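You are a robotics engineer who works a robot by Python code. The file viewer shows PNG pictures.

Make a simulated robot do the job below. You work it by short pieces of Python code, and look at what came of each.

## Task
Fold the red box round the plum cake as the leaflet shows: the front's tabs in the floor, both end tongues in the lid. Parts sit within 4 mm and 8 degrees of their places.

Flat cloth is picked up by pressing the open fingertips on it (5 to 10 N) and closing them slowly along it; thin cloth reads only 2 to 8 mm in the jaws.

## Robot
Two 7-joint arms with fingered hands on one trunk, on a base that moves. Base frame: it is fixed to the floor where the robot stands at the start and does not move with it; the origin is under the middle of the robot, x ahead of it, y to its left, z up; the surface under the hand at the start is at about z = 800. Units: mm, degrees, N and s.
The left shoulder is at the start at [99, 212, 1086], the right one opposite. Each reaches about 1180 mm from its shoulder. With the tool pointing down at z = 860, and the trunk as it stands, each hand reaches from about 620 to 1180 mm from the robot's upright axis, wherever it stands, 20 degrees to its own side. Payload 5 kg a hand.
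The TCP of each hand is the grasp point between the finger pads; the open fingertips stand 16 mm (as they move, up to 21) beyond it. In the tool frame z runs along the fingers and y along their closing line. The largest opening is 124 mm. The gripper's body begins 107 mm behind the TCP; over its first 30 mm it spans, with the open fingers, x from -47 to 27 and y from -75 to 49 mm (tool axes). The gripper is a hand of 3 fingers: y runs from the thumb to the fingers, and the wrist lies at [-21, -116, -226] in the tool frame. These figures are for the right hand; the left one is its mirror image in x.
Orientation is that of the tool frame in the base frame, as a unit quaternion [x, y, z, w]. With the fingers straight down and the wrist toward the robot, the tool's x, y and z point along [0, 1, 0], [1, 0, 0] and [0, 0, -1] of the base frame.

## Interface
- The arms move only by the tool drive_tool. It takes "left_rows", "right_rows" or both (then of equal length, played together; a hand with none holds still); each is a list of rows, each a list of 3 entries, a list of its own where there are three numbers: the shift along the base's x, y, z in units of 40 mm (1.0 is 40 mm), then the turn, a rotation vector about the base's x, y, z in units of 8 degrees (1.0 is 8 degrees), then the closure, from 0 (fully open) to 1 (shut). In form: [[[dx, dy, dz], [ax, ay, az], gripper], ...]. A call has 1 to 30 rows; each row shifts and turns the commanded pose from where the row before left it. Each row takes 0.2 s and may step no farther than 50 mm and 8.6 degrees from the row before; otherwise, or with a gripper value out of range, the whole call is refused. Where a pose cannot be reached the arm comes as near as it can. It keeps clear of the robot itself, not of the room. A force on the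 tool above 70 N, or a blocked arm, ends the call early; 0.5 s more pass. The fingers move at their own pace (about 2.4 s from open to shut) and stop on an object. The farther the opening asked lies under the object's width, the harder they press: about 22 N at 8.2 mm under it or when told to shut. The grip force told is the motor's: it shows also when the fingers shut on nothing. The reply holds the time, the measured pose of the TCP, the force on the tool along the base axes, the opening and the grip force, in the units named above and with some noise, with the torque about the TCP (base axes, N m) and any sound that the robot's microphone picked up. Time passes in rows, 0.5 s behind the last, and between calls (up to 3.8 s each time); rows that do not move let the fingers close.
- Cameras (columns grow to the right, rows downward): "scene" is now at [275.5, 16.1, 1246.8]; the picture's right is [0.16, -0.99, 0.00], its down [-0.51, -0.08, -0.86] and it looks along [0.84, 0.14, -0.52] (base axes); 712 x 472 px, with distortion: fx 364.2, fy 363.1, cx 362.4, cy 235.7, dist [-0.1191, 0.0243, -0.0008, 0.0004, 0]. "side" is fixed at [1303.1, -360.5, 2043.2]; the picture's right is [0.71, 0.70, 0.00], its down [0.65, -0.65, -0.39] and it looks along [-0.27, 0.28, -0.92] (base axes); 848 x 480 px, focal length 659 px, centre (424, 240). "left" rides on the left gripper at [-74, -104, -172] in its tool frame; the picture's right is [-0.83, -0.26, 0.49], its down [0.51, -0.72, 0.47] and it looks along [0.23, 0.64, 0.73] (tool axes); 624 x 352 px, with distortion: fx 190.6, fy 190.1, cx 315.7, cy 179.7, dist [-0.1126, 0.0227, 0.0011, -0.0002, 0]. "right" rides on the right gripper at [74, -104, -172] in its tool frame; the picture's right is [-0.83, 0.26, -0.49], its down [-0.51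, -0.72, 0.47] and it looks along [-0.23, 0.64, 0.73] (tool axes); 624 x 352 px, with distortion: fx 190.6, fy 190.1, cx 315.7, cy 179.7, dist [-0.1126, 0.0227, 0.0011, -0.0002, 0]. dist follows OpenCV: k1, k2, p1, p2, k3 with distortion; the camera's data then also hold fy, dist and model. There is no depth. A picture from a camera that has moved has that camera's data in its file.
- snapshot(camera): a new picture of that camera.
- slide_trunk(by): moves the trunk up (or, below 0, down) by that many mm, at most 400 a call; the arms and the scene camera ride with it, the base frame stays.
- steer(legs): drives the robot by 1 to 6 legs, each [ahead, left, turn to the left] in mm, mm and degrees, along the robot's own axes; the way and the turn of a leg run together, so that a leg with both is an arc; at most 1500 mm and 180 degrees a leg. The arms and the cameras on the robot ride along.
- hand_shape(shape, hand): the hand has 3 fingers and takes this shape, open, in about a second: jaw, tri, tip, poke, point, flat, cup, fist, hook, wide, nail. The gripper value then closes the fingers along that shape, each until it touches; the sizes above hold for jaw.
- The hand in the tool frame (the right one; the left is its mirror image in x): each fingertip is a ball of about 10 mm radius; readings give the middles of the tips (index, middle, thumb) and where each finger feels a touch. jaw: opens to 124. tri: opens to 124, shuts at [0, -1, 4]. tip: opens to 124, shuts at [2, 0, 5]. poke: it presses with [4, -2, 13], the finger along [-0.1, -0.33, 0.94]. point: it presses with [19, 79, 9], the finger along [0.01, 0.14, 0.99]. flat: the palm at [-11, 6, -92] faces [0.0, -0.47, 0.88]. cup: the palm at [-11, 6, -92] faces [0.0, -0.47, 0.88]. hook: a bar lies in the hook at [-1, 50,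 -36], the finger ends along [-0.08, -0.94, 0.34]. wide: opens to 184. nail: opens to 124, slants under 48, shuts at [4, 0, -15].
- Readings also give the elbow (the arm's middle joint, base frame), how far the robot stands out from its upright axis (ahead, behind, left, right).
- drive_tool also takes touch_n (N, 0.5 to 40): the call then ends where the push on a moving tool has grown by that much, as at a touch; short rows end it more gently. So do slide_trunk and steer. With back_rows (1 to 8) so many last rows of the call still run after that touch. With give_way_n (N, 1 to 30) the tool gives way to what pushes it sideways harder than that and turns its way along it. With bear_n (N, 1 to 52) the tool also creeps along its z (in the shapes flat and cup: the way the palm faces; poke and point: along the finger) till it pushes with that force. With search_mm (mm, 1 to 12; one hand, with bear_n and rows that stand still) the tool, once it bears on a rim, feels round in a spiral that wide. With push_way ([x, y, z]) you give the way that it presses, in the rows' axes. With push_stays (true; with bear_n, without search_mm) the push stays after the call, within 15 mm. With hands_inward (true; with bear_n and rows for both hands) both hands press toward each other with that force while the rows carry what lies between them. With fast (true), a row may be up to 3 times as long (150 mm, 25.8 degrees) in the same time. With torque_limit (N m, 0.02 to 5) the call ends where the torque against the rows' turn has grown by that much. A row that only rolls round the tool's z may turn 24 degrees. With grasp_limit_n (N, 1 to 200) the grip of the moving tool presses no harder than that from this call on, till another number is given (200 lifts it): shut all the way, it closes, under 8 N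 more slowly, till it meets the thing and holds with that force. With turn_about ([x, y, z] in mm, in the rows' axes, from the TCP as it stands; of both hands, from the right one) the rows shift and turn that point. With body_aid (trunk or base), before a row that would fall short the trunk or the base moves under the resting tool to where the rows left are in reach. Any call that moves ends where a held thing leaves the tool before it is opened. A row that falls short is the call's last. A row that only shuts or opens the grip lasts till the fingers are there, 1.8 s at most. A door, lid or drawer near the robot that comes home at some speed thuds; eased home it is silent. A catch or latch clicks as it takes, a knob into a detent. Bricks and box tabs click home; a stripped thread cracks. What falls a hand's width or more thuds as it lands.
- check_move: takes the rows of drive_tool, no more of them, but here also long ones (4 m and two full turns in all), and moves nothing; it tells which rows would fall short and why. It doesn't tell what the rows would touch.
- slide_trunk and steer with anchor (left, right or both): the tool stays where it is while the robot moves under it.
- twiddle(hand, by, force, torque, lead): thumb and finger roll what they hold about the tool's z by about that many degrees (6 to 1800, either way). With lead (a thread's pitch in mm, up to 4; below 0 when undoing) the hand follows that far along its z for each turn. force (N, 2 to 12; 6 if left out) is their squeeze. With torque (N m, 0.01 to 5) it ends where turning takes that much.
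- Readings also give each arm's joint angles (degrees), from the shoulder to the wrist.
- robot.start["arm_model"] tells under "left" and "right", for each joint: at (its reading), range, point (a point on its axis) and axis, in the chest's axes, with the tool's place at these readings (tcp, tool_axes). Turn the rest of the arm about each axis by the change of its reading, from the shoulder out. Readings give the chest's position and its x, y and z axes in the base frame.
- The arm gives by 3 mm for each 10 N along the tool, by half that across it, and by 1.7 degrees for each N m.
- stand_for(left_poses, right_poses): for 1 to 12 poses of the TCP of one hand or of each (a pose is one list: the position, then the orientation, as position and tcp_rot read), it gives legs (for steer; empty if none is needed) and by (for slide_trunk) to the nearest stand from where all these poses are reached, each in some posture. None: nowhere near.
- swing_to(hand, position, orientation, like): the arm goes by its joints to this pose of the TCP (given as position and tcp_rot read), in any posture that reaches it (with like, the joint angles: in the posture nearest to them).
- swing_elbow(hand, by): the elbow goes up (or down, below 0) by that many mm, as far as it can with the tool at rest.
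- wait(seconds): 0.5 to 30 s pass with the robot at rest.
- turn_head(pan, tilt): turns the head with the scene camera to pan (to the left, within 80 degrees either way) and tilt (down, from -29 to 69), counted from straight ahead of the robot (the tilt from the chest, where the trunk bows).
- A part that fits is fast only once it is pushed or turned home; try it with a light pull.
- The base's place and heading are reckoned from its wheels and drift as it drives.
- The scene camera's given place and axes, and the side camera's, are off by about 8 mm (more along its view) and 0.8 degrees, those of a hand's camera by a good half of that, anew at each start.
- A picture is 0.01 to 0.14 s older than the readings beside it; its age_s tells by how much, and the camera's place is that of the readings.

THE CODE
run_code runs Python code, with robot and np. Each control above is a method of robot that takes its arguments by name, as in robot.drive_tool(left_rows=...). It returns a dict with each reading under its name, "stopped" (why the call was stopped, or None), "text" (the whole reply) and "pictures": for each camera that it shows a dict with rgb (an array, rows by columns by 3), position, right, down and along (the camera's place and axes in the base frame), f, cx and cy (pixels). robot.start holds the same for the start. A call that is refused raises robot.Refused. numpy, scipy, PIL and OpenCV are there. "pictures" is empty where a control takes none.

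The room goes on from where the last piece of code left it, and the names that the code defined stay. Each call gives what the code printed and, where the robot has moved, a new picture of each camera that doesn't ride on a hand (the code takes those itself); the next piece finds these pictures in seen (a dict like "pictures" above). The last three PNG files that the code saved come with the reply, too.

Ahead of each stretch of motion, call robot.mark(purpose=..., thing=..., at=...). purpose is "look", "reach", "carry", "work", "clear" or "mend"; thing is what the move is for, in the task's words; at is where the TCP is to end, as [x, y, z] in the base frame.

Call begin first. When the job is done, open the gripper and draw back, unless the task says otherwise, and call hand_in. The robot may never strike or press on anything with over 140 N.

Request:
begin()

```text
The code runs in /workdir/runs/start0.
time: 0.0
left_position: [586.2, 248.2, 1001.1]
left_tcp_rot: [0.707, 0.707, 0.0, 0.001]
left_contact_force: [-1.0, 0.1, 0.0]
left_wrist_torque: [-0.02, 0.04, 0.01]
left_opening: 124.1
left_gripper_force: 0.0
left_shape: jaw
left_fingertips: [[-9.2, 70.5, 3.8], [16.0, 70.7, 4.8], [-0.3, -72.0, 2.6]]
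left_joint angles: [89.4, 51.8, -21.6, 137.5, 62.7, -115.1, 54.1]
left_elbow: [365.5, 579.2, 929.4]
right_position: [696.4, -344.8, 1021.8]
right_tcp_rot: [0.707, 0.707, 0.0, 0.0]
right_contact_force: [0.4, 0.5, -0.2]
right_wrist_torque: [0.03, 0.0, 0.02]
right_opening: 123.6
right_gripper_force: 0.0
right_shape: jaw
right_fingertips: [[9.1, 71.5, 4.4], [-15.3, 71.6, 5.1], [0.2, -71.5, 2.1]]
right_joint angles: [97.4, 62.4, -32.1, 118.9, -114.5, 97.6, -139.5]
right_elbow: [323.9, -625.2, 1000.0]
trunk travel left (down, up): [-275.0, 288.0]
robot x, y, heading: [-0.7, -6.3, -0.1]
stands out: [792.0, 297.0, 673.0, 723.0]
chest position: [83.0, -0.2, 1098.1]
chest axes: [[0.8074, 0.0, -0.59], [0.0, 1.0, 0.0], [0.59, 0.0, 0.8074]]
head pan, tilt: [9.4, 31.1]
at 0 s; pictures: scene, side
```

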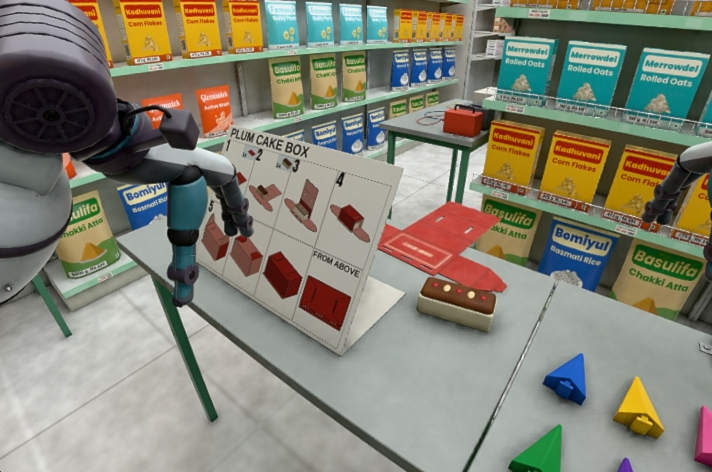

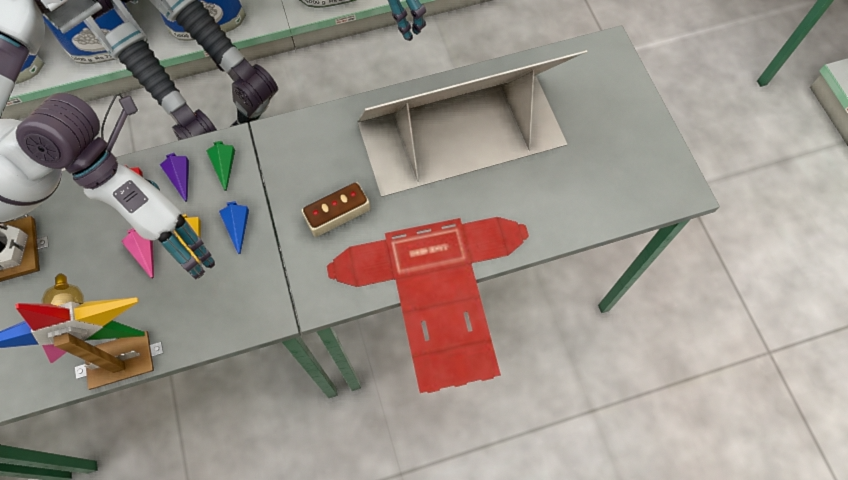

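```python
from PIL import Image
import cv2, json
print(robot.start.keys())
pics=robot.start['pictures']
for k,v in pics.items():
    print(k,{a:(b if a!='rgb' else b.shape) for a,b in v.items()})
def save(name,arr,crop=None,s=1):
    im=Image.fromarray(np.asarray(arr).astype(np.uint8))
    if crop: im=im.crop(crop)
    if s!=1: im=im.resize((int(im.width*s),int(im.height*s)),Image.LANCZOS)
    im.save(name)
save('a.png',pics['scene']['rgb'],(180,110,520,370),4)
save('b.png',pics['side']['rgb'],(280,160,560,410),4)
L=robot.snapshot(camera='left'); R=robot.snapshot(camera='right')
print(L.keys())
im=np.vstack([L['pictures']['left']['rgb'],R['pictures']['right']['rgb']])
save('c.png',im,None,2)
print(robot.start['arm_model'])
```

```text
dict_keys(['stopped', 'text', 'time', 'left_position', 'left_tcp_rot', 'left_contact_force', 'left_wrist_torque', 'left_opening', 'left_gripper_force', 'left_shape', 'left_fingertips', 'left_joint angles', 'left_elbow', 'right_position', 'right_tcp_rot', 'right_contact_force', 'right_wrist_torque', 'right_opening', 'right_gripper_force', 'right_shape', 'right_fingertips', 'right_joint angles', 'right_elbow', 'trunk travel left (down, up)', 'robot x, y, heading', 'stands out', 'chest position', 'chest axes', 'head pan, tilt', 'pictures', 'arm_model'])
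scene {'position': array([ 275.5,   16.1, 1246.8]), 'right': array([ 0.1633, -0.9866,  0.    ]), 'down': array([-0.5093, -0.0843, -0.8565]), 'along': array([ 0.845 ,  0.1398, -0.5162]), 'f': 364.2, 'cx': 362.4, 'cy': 235.7, 'fy': 363.1, 'dist': array([-0.1191,  0.0243, -0.0008,  0.0004,  0.    ]), 'model': 'radial', 'age_s': 0.045, 'rgb': (472, 712, 3)}
right {'position': array([ 591. , -269.9, 1191. ]), 'right': array([ 0.2604, -0.831 ,  0.4916]), 'down': array([-0.7213, -0.5059, -0.4731]), 'along': array([ 0.6418, -0.2314, -0.7311]), 'f': 190.6, 'cx': 315.7, 'cy': 179.7, 'fy': 190.1, 'dist': array([-0.1126,  0.0227,  0.0011, -0.0002,  0.    ]), 'model': 'radial', 'age_s': 0.017, 'rgb': (352, 624, 3)}
left {'position': array([ 482. ,  173. , 1172.1]), 'right': array([-0.2621, -0.8306, -0.4915]), 'down': array([-0.7213,  0.5069, -0.472 ]), 'along': array([ 0.6411,  0.2308, -0.732 ]), 'f': 190.6, 'cx': 315.7, 'cy': 179.7, 'fy': 190.1, 'dist': array([-0.1126,  0.0227,  0.0011, -0.0002,  0.    ]), 'model': 'radial', 'age_s': 0.039, 'rgb': (352, 624, 3)}
side {'position': array([1303.1, -360.5, 2043.2]), 'right': array([0.7097, 0.7045, 0.    ]), 'down': array([ 0.6492, -0.6541, -0.3883]), 'along': array([-0.2735,  0.2756, -0.9216]), 'f': 659.4, 'cx': 424.0, 'cy': 240.0, 'age_s': 0.036, 'rgb': (480, 848, 3)}
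dict_keys(['stopped', 'text', 'taken', 'pictures'])
{'left': {'at': [89.36, 51.8, -21.64, 137.49, 62.7, -115.15, 54.11], 'range': [[-66.0, 170.0], [-23.0, 147.0], [-147.0, 147.0], [2.0, 144.0], [-164.0, 164.0], [-115.0, 115.0], [-172.0, 172.0]], 'point': [[20.0, 127.9, 0.0], [20.0, 211.7, 0.0], [108.7, 324.5, -1.0], [326.6, 579.5, 29.9], [313.8, 488.9, 143.5], [237.8, 268.7, 333.0], [290.5, 268.7, 317.0]], 'axis': [[0.0, -1.0, 0.0], [0.0112, 0.0, 0.9999], [-0.6183, -0.7859, 0.0069], [0.7263, -0.5748, -0.3769], [0.2529, 0.7334, -0.631], [-0.2347, -0.5863, -0.7754], [-0.9571, 0.0, 0.2898]], 'slides': [False, False, False, False, False, False, False], 'tcp': [464.4, 247.4, 219.2], 'tool_axes': [[-0.0001, 1.0, -0.0001], [0.8074, 0.0001, 0.59], [0.59, 0.0, -0.8074]]}, 'right': {'at': [97.38, 62.36, -32.1, 118.91, -114.46, 97.61, -139.48], 'range': [[-66.0, 170.0], [-23.0, 147.0], [-147.0, 147.0], [2.0, 144.0], [-164.0, 164.0], [-115.0, 115.0], [-172.0, 172.0]], 'point': [[20.0, -128.0, 0.0], [20.0, -211.7, 0.0], [86.0, -338.9, 8.6], [252.9, -626.7, 60.9], [286.5, -559.2, 185.7], [313.8, -365.8, 413.8], [366.4, -365.8, 397.9]], 'axis': [[0.0, -1.0, 0.0], [0.1285, 0.0, -0.9917], [0.46, -0.8859, 0.0596], [-0.8125, -0.393, 0.4306], [0.0909, 0.6441, 0.7595], [-0.1878, 0.7601, -0.6221], [0.9573, -0.0001, -0.289]], 'slides': [False, False, False, False, False, False, False], 'tcp': [540.4, -344.5, 300.2], 'tool_axes': [[0.0, 1.0, -0.0002], [0.8069, 0.0001, 0.5906], [0.5906, -0.0001, -0.8069]]}}
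at 0 s; pictures: a.png, b.png, c.png
```

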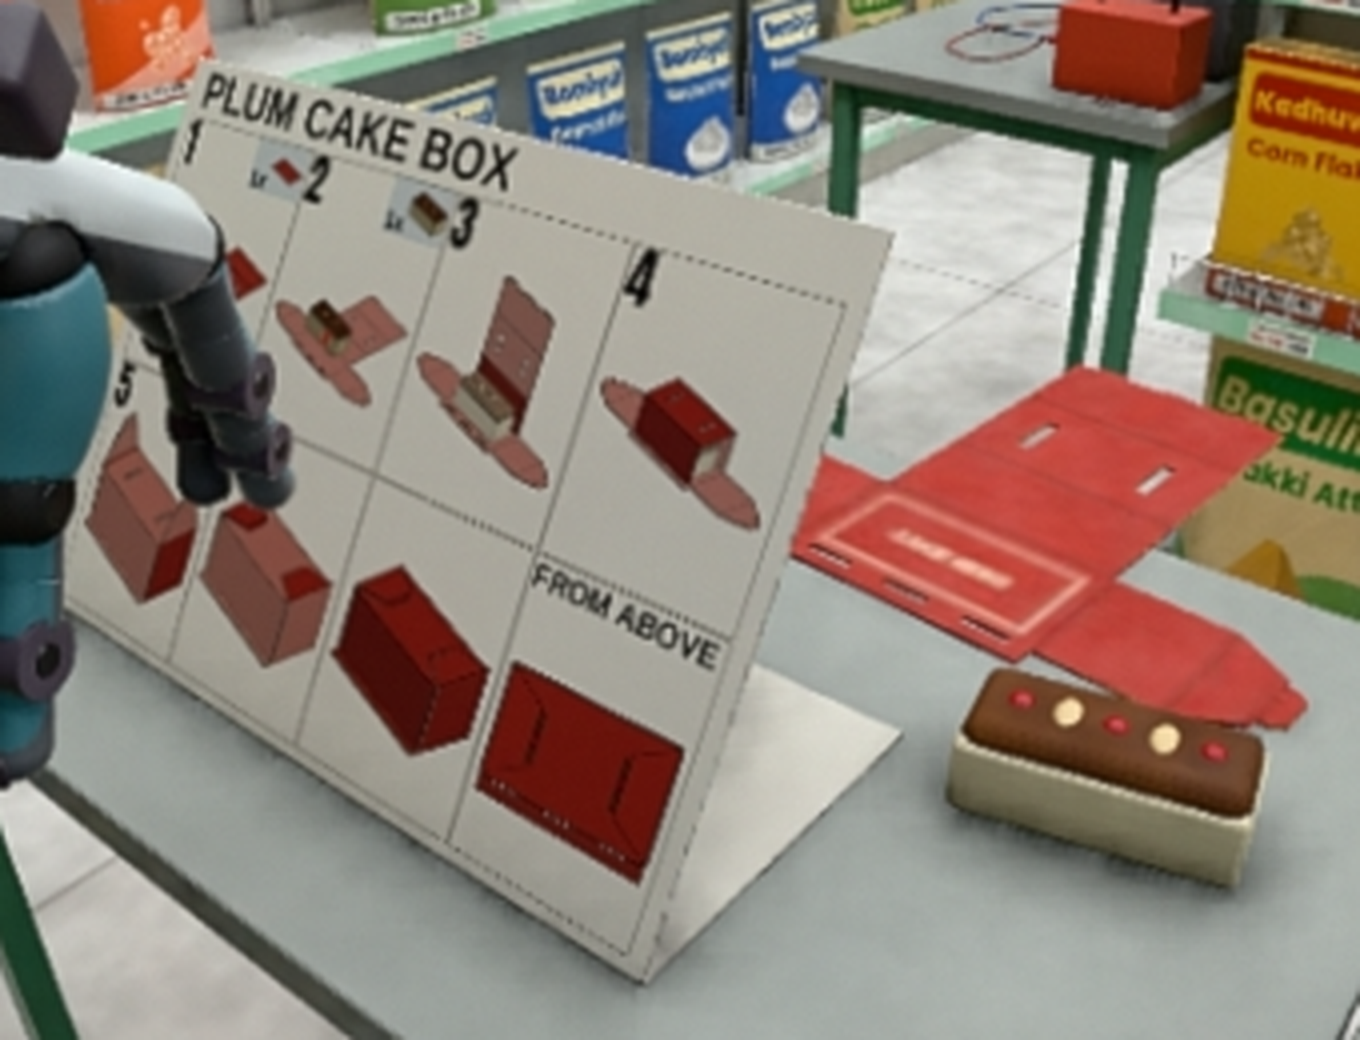

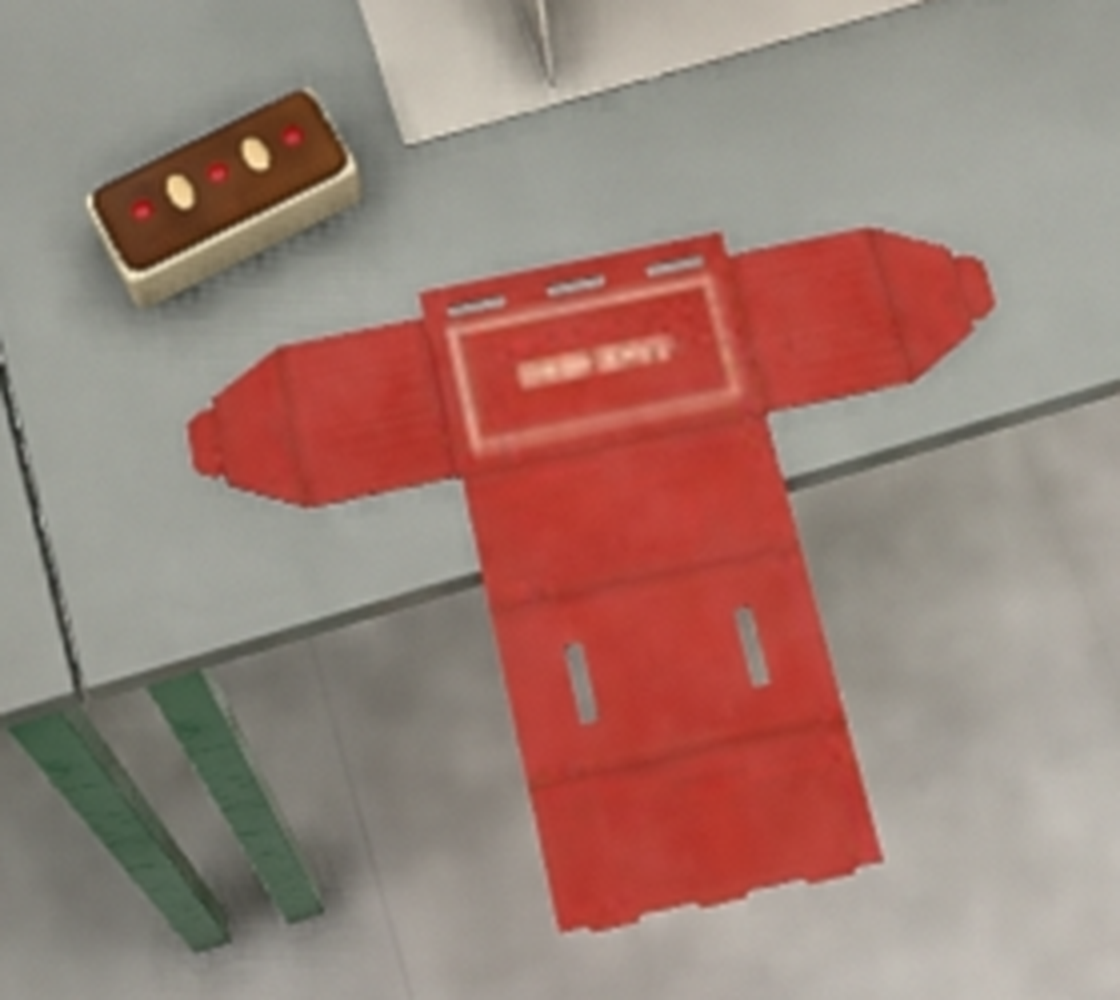

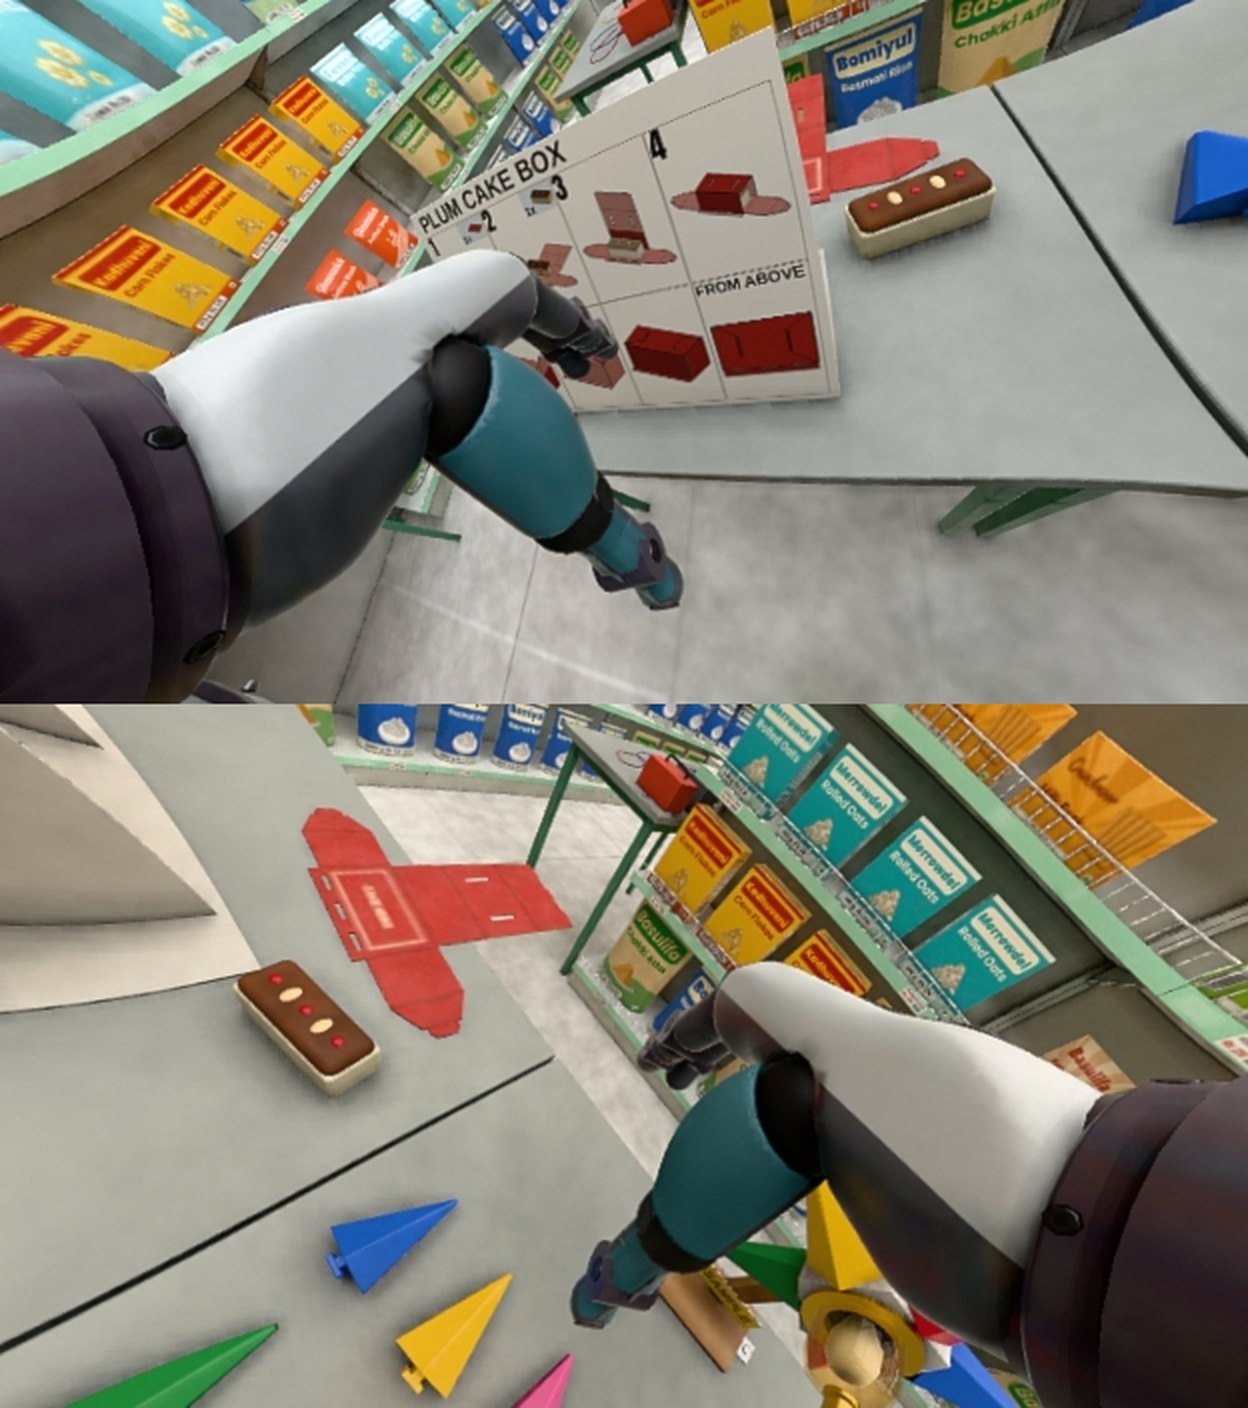

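```python
from scipy.spatial.transform import Rotation as Rot
def ray(c,u,v):
    K=np.array([[c['f'],0,c['cx']],[0,c.get('fy',c['f']),c['cy']],[0,0,1.]])
    d=np.array(c.get('dist',np.zeros(5)),float)
    p=cv2.undistortPointsIter(np.array([[[u,v]]],float),K,d,None,None,(cv2.TERM_CRITERIA_COUNT|cv2.TERM_CRITERIA_EPS,100,1e-9))[0,0]
    r=p[0]*np.array(c['right'])+p[1]*np.array(c['down'])+np.array(c['along'])
    return r/np.linalg.norm(r)
def onz(c,u,v,z):
    r=ray(c,u,v);p=np.array(c['position']);return p+r*(z-p[2])/r[2]
def proj(c,P):
    P=np.asarray(P,float);d=P-np.array(c['position'])
    Z=d@np.array(c['along']);x=d@np.array(c['right'])/Z;y=d@np.array(c['down'])/Z
    k1,k2,p1,p2,k3=c.get('dist',np.zeros(5))
    r2=x*x+y*y;f=1+k1*r2+k2*r2**2+k3*r2**3
    xd=x*f+2*p1*x*y+p2*(r2+2*x*x);yd=y*f+p1*(r2+2*y*y)+2*p2*x*y
    return np.stack([c['f']*xd+c['cx'],c.get('fy',c['f'])*yd+c['cy']],-1)
def tri(obs):
    A=np.zeros((3,3));b=np.zeros(3)
    for c,u,v in obs:
        r=ray(c,u,v);M=np.eye(3)-np.outer(r,r);A+=M;b+=M@np.array(c['position'])
    P=np.linalg.solve(A,b)
    return P,[np.round(proj(c,P)-[u,v],1) for c,u,v in obs]
def rect(c,O,U,V,ur,vr,s=2.):
    # image: columns along U, rows along -V
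    us=np.arange(ur[0],ur[1],1/s);vs=np.arange(vr[1],vr[0],-1/s)
    uu,vv=np.meshgrid(us,vs)
    P=np.array(O)+uu[...,None]*np.array(U)+vv[...,None]*np.array(V)
    q=proj(c,P).astype(np.float32)
    return cv2.remap(np.ascontiguousarray(c['rgb']),q[...,0],q[...,1],cv2.INTER_CUBIC)
def grid(im,ur,vr,s,step=50,col=(0,255,255)):
    im=im.copy()
    for u in np.arange(np.ceil(ur[0]/step)*step,ur[1],step):
        x=int(round((u-ur[0])*s));cv2.line(im,(x,0),(x,8),col,1);cv2.putText(im,str(int(u)),(x-12,22),0,0.4,col,1)
        for v in np.arange(np.ceil(vr[0]/step)*step,vr[1],step):
            y=int(round((vr[1]-v)*s));cv2.drawMarker(im,(x,y),col,cv2.MARKER_CROSS,7,1)
    for v in np.arange(np.ceil(vr[0]/step)*step,vr[1],step):
        y=int(round((vr[1]-v)*s));cv2.putText(im,str(int(v)),(0,y+4),0,0.4,col,1)
    return im
S0=pics['side'];C0=pics['scene'];R0=pics['right'];L0=pics['left']
ur=(300,1600);vr=(-700,800)
save('a.png',grid(rect(S0,[0,0,800],[1,0,0],[0,1,0],ur,vr,1),ur,vr,1,100))
ur=(600,1400);vr=(-200,500)
save('b.png',grid(rect(C0,[0,0,800],[1,0,0],[0,1,0],ur,vr,1.5),ur,vr,1.5,100))
save('c.png',L0['rgb'],(200,10,440,220),6)
```

```text
at 0 s; pictures: a.png, b.png, c.png
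```

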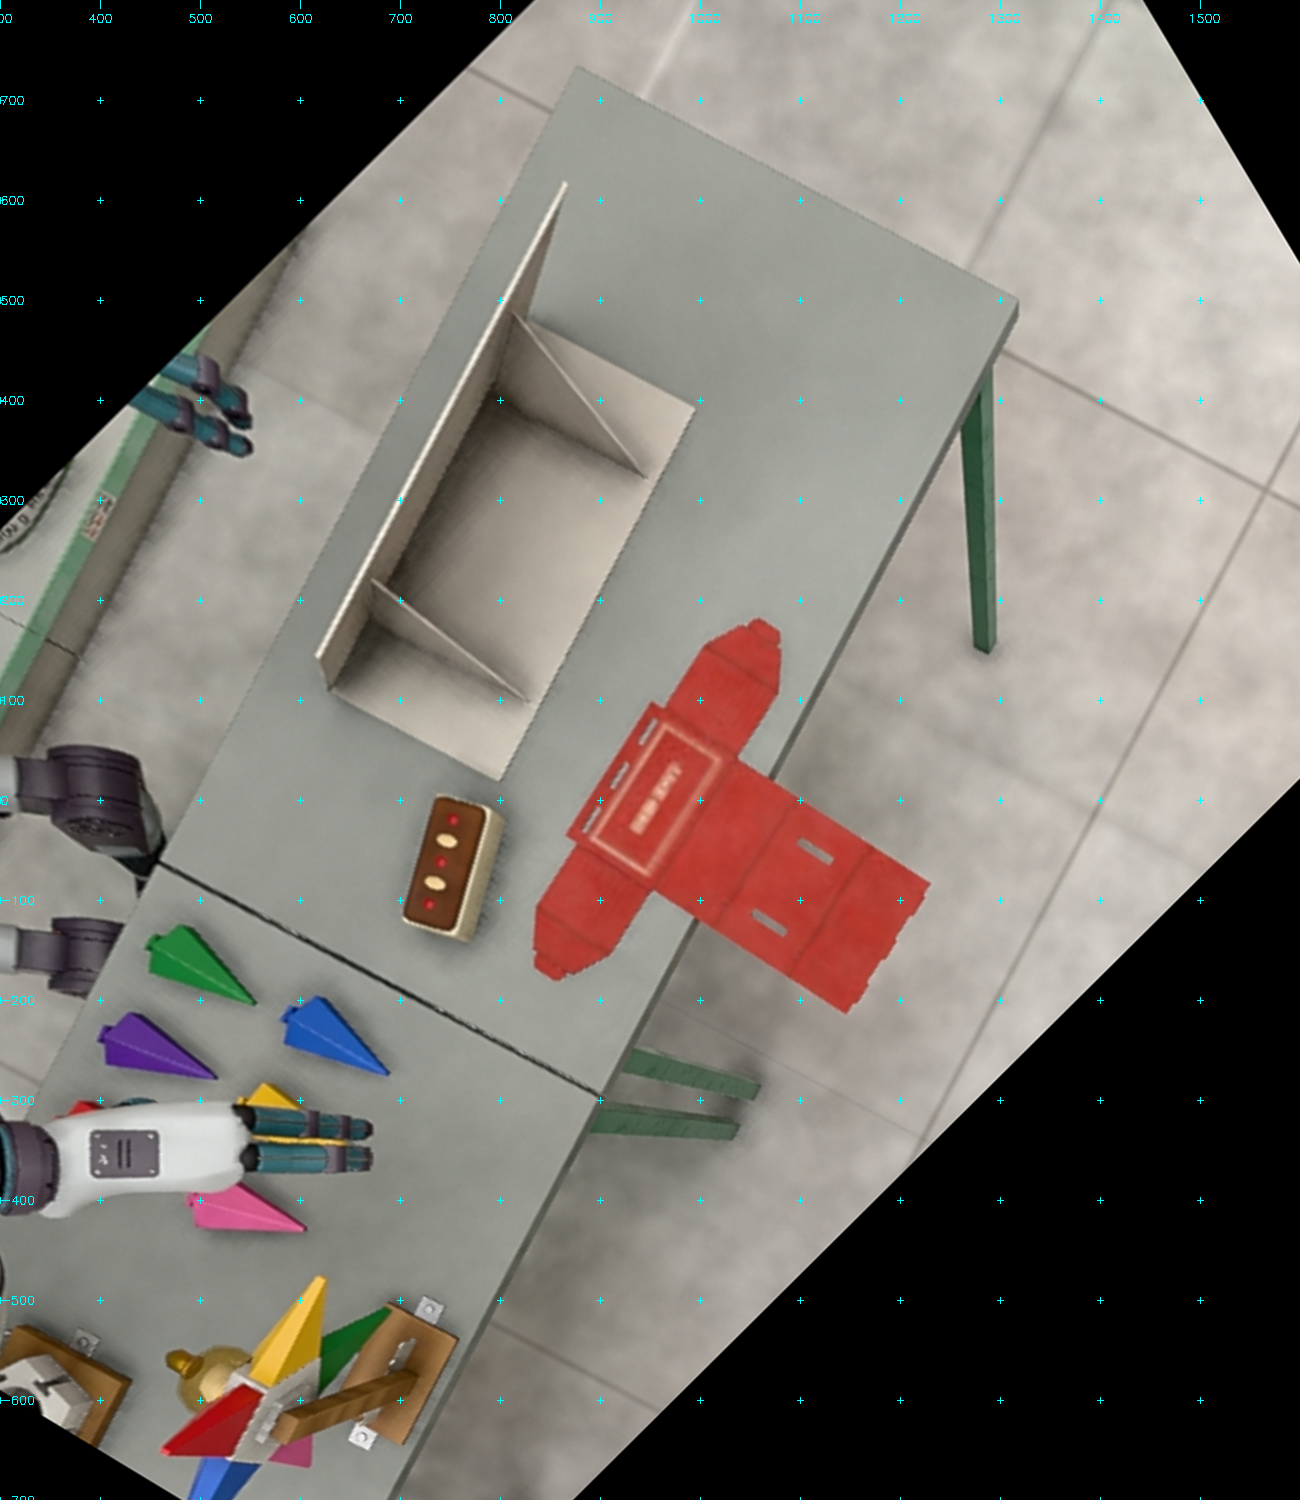

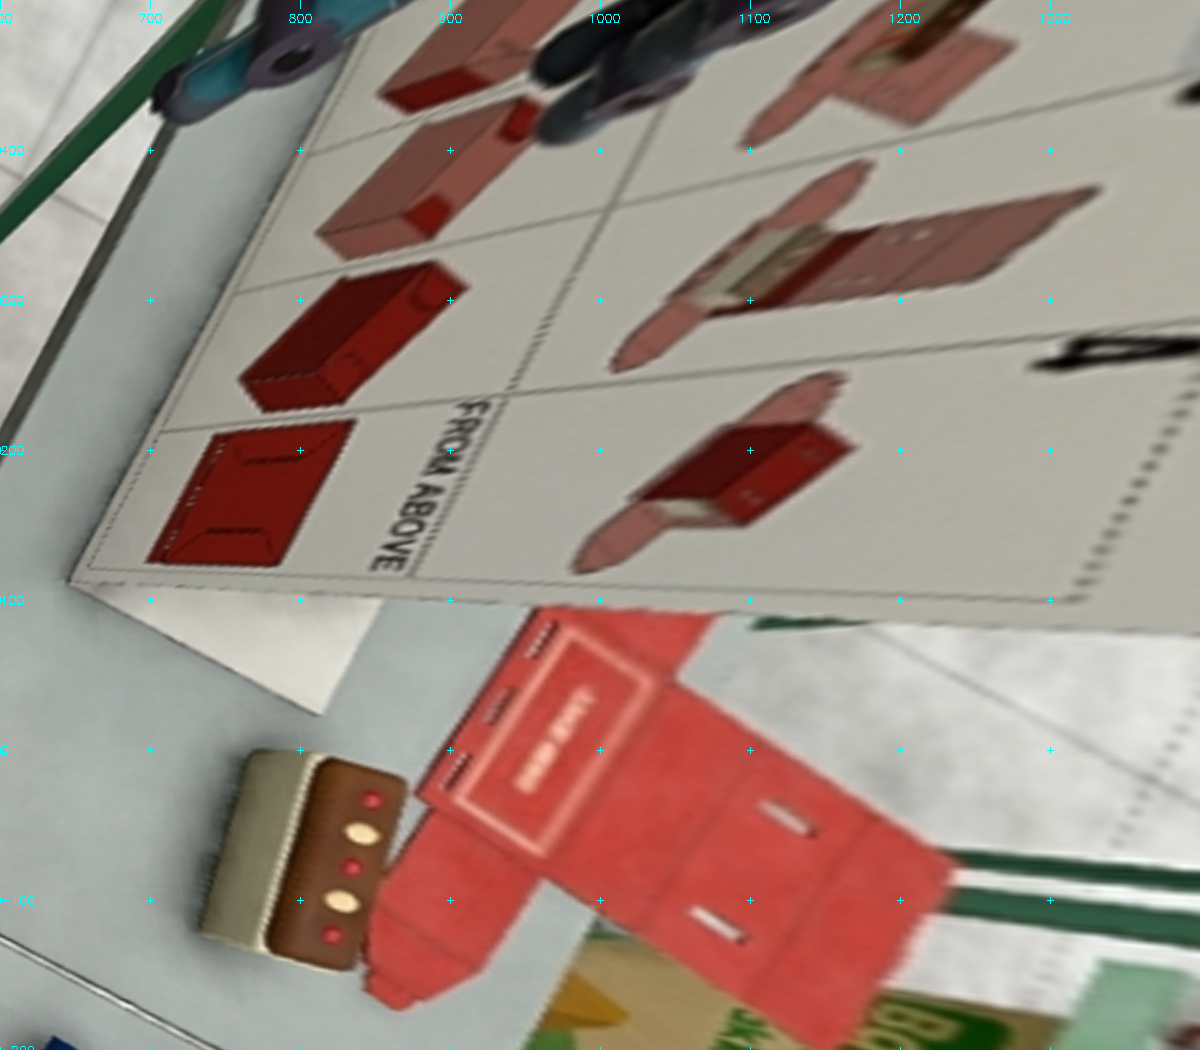

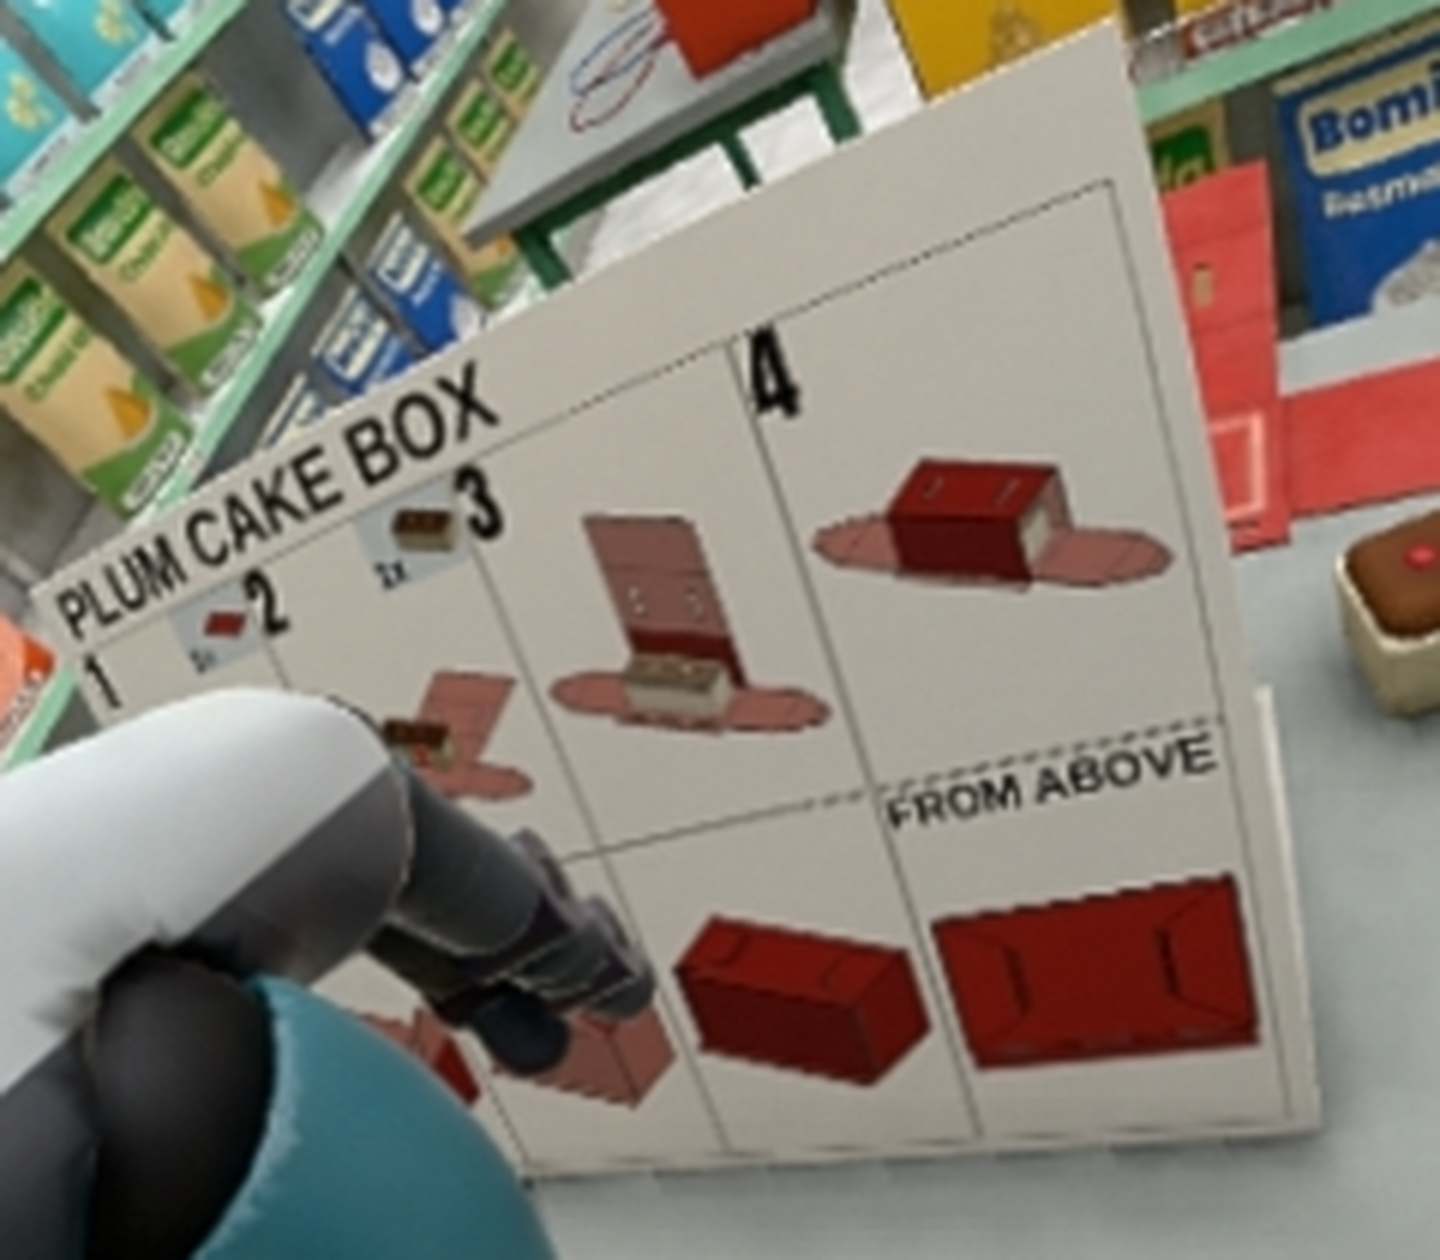

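```python
def snap(cam,n=1):
    ps=[robot.snapshot(camera=cam)['pictures'][cam] for i in range(n)]
    c=dict(ps[0]);c['rgb']=np.clip(np.mean([p['rgb'].astype(float) for p in ps],0),0,255).astype(np.uint8)
    for k in ('position','right','down','along'): c[k]=np.mean([p[k] for p in ps],0)
    return c
S0=snap('side',6);C0=snap('scene',6);R0=snap('right',6);L0=snap('left',6)
th=np.radians(-32.7);U=np.array([np.cos(th),np.sin(th),0]);V=np.array([-np.sin(th),np.cos(th),0]);Z=np.array([0,0,1.])
O=np.array([957,-1,801.])
ur=(-100,320);vr=(-230,230)
save('a.png',grid(rect(S0,O,U,V,ur,vr,3),ur,vr,3,20))
save('b.png',grid(rect(C0,O,U,V,ur,vr,3),ur,vr,3,20))
save('c.png',grid(rect(R0,O,U,V,ur,vr,3),ur,vr,3,20))
```

```text
at 0 s; pictures: a.png, b.png, c.png
```

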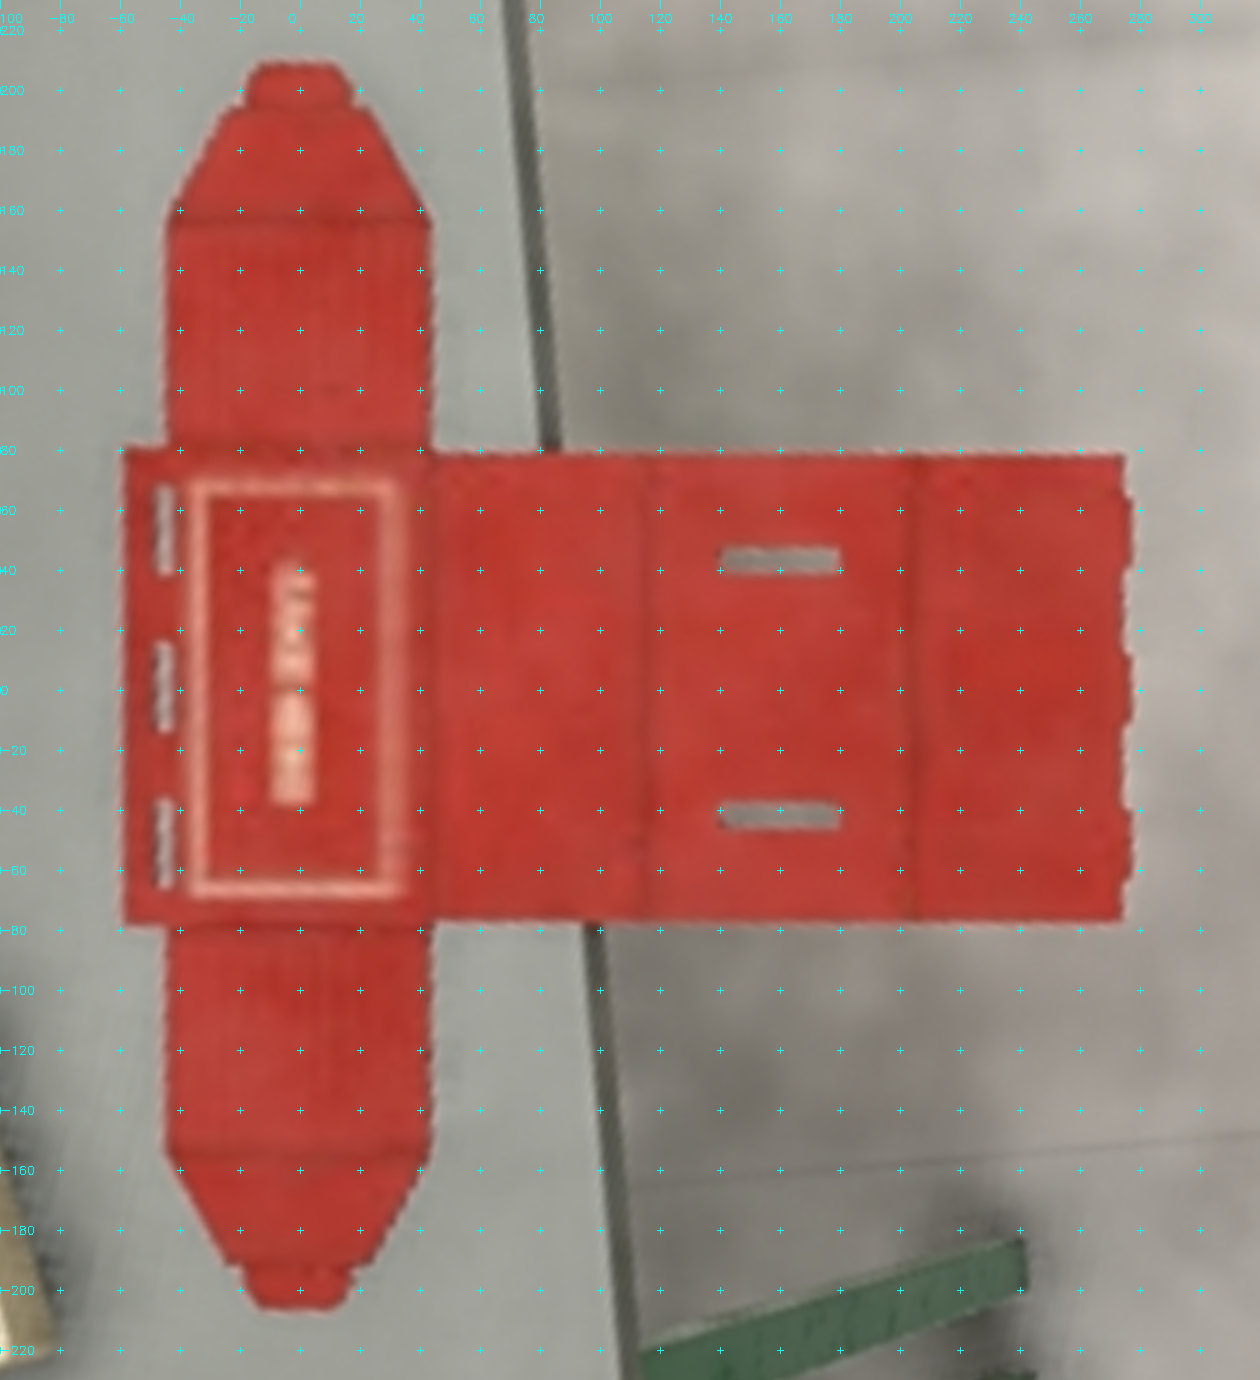

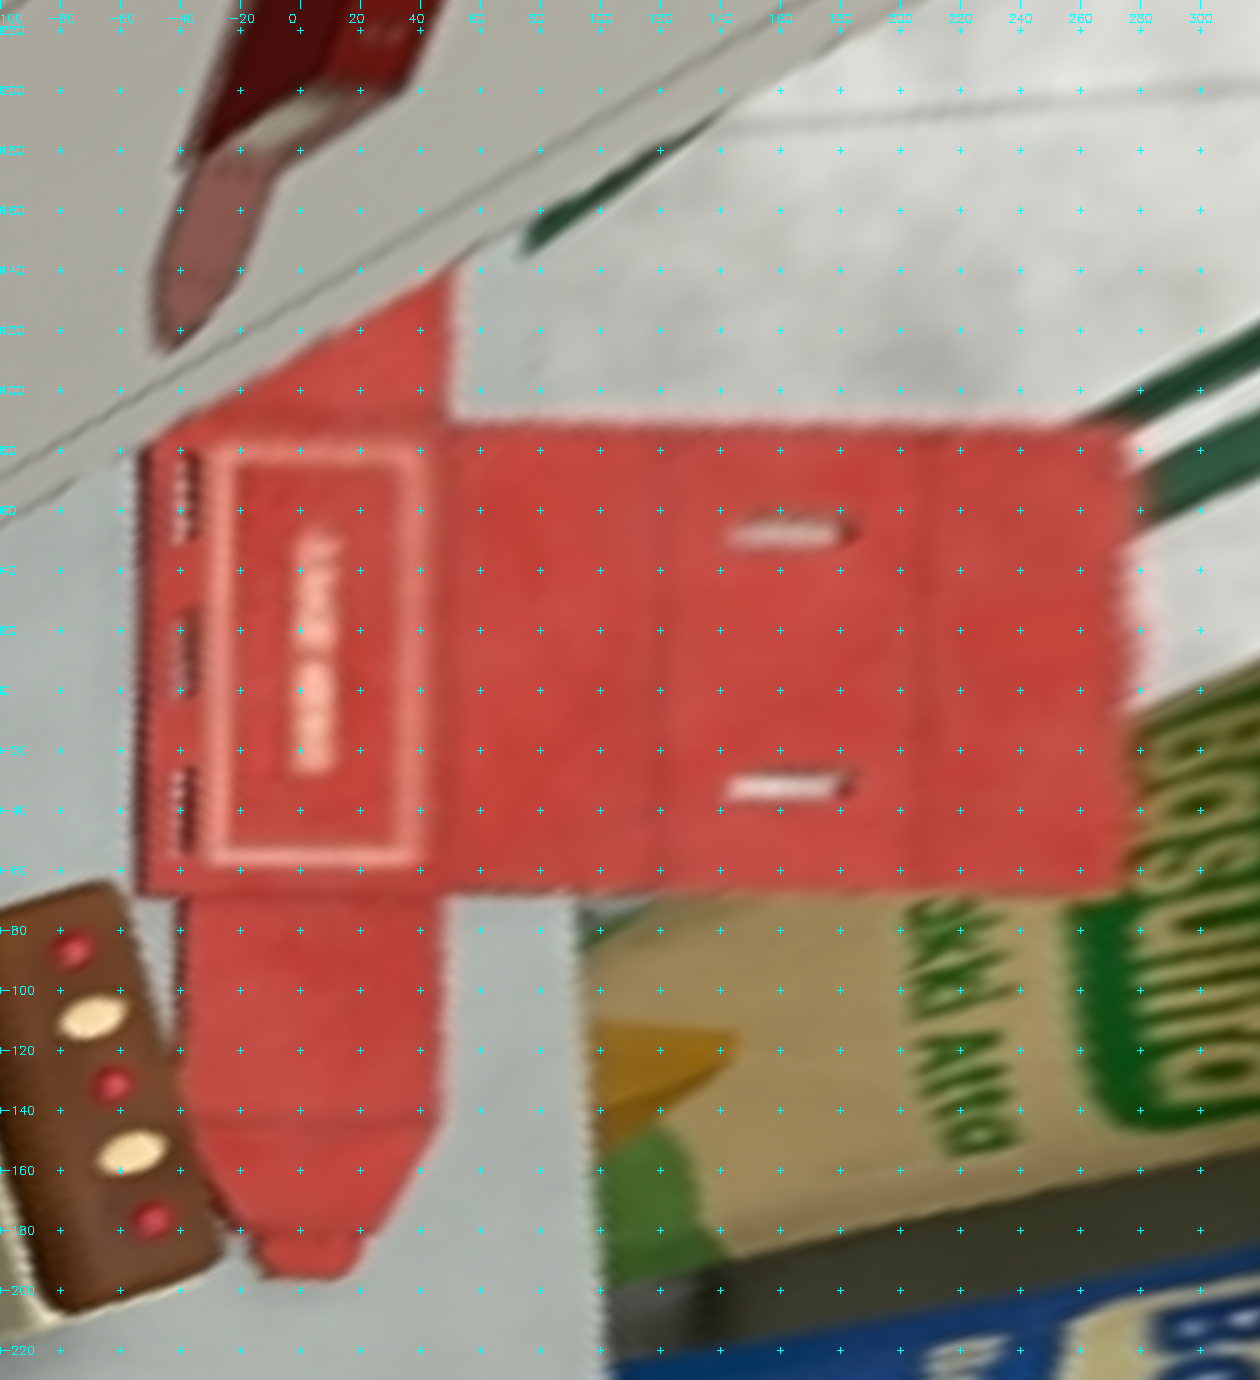

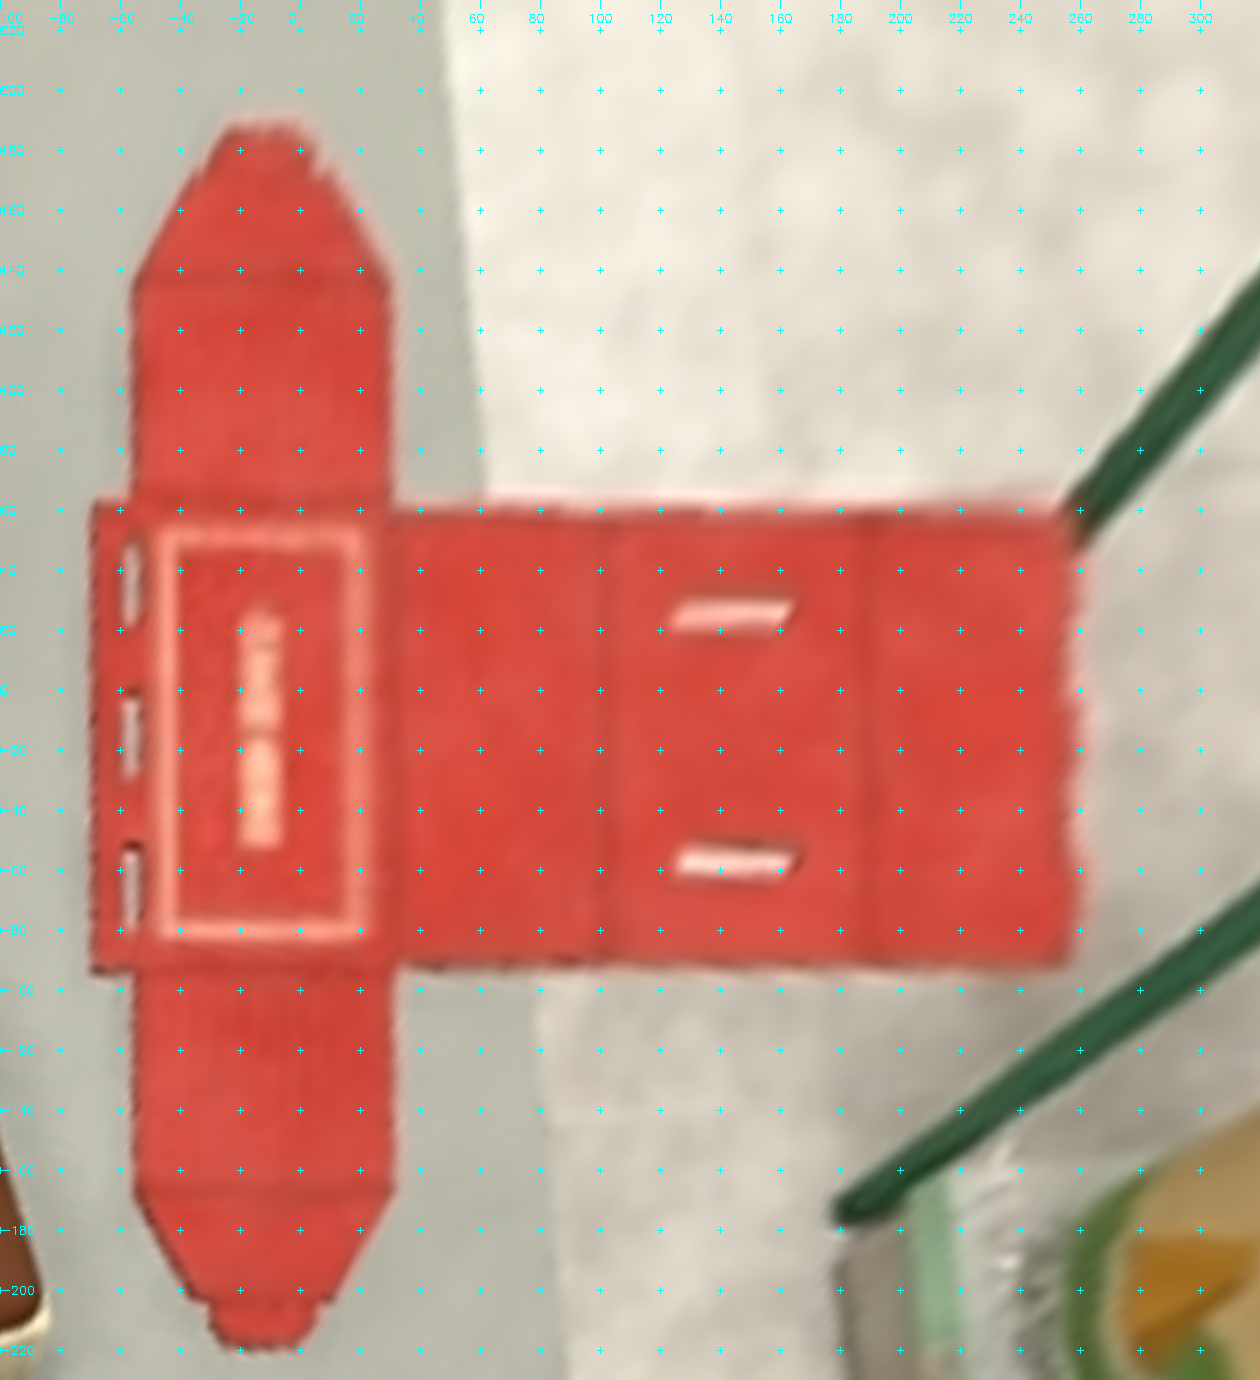

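```python
def zoom(c,box,s,name=None,step=10,pts=None,ret=False):
    x0,y0,x1,y1=box
    im=np.array(Image.fromarray(c['rgb']).crop(box).resize((int((x1-x0)*s),int((y1-y0)*s)),Image.BICUBIC))
    for x in range(int(np.ceil(x0/step)*step),x1,step):
        X=int((x+.5-x0)*s);cv2.line(im,(X,0),(X,6),(0,255,255),1)
        if (x//step)%2==0 or s*step>45: cv2.putText(im,str(x),(X-12,18),0,0.4,(0,255,255),1)
    for y in range(int(np.ceil(y0/step)*step),y1,step):
        Y=int((y+.5-y0)*s);cv2.line(im,(0,Y),(6,Y),(0,255,255),1)
        if (y//step)%2==0 or s*step>45: cv2.putText(im,str(y),(8,Y+4),0,0.4,(0,255,255),1)
    if pts is not None:
        for p in pts: cv2.drawMarker(im,(int((p[0]+.5-x0)*s),int((p[1]+.5-y0)*s)),(0,255,0),cv2.MARKER_CROSS,9,1)
    if name: save(name,im)
    if ret: return im
zoom(S0,(0,0,424,240),3,'a.png',20)
print('leaf top right',tri([(C0,402.8,168),(S0,365,109),(L0,385.5,12.5)]))
print('leaf top left',tri([(C0,230.5,125),(S0,586.5,52),(L0,205,107)]))
print('leaf bot right',tri([(C0,341,355),(S0,359,124),(L0,420,198)]))
print('leaf base corner',tri([(C0,405.5,293),(S0,381.5,196),(R0,129,131)]))
zoom(C0,(405,265,505,340),10,'b.png',10)
a=zoom(S0,(295,172,380,245),8,None,10,ret=True);b=zoom(R0,(110,122,195,200),8,None,10,ret=True);c=zoom(L0,(415,70,500,135),8,None,10,ret=True)
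H=np.zeros((1200,1360,3),np.uint8);H[:a.shape[0],:680]=a;H[:b.shape[0],680:]=b;H[640:640+c.shape[0],:680]=c;save('c.png',H)
```

```text
leaf top right (array([ 762.97841927,   37.33816178, 1065.52381566]), [array([1.4, 0.3]), array([ 0.3, -0.6]), array([-0.7,  0.6])])
leaf top left (array([ 961.37471219,  405.53019729, 1066.85275538]), [array([-0.8, -0.2]), array([ 0.2, -0.2]), array([ 0.8, -0.3])])
leaf bot right (array([635.5993236 , 107.49570679, 804.19052475]), [array([0.8, 3.9]), array([-0.3, -1.2]), array([-2.4, -2.8])])
leaf base corner (array([796.72681407,  20.08172524, 801.17083772]), [array([0.7, 5.1]), array([-0.9, -1.3]), array([ 2.3, -4.7])])
at 0 s; pictures: a.png, b.png, c.png
```

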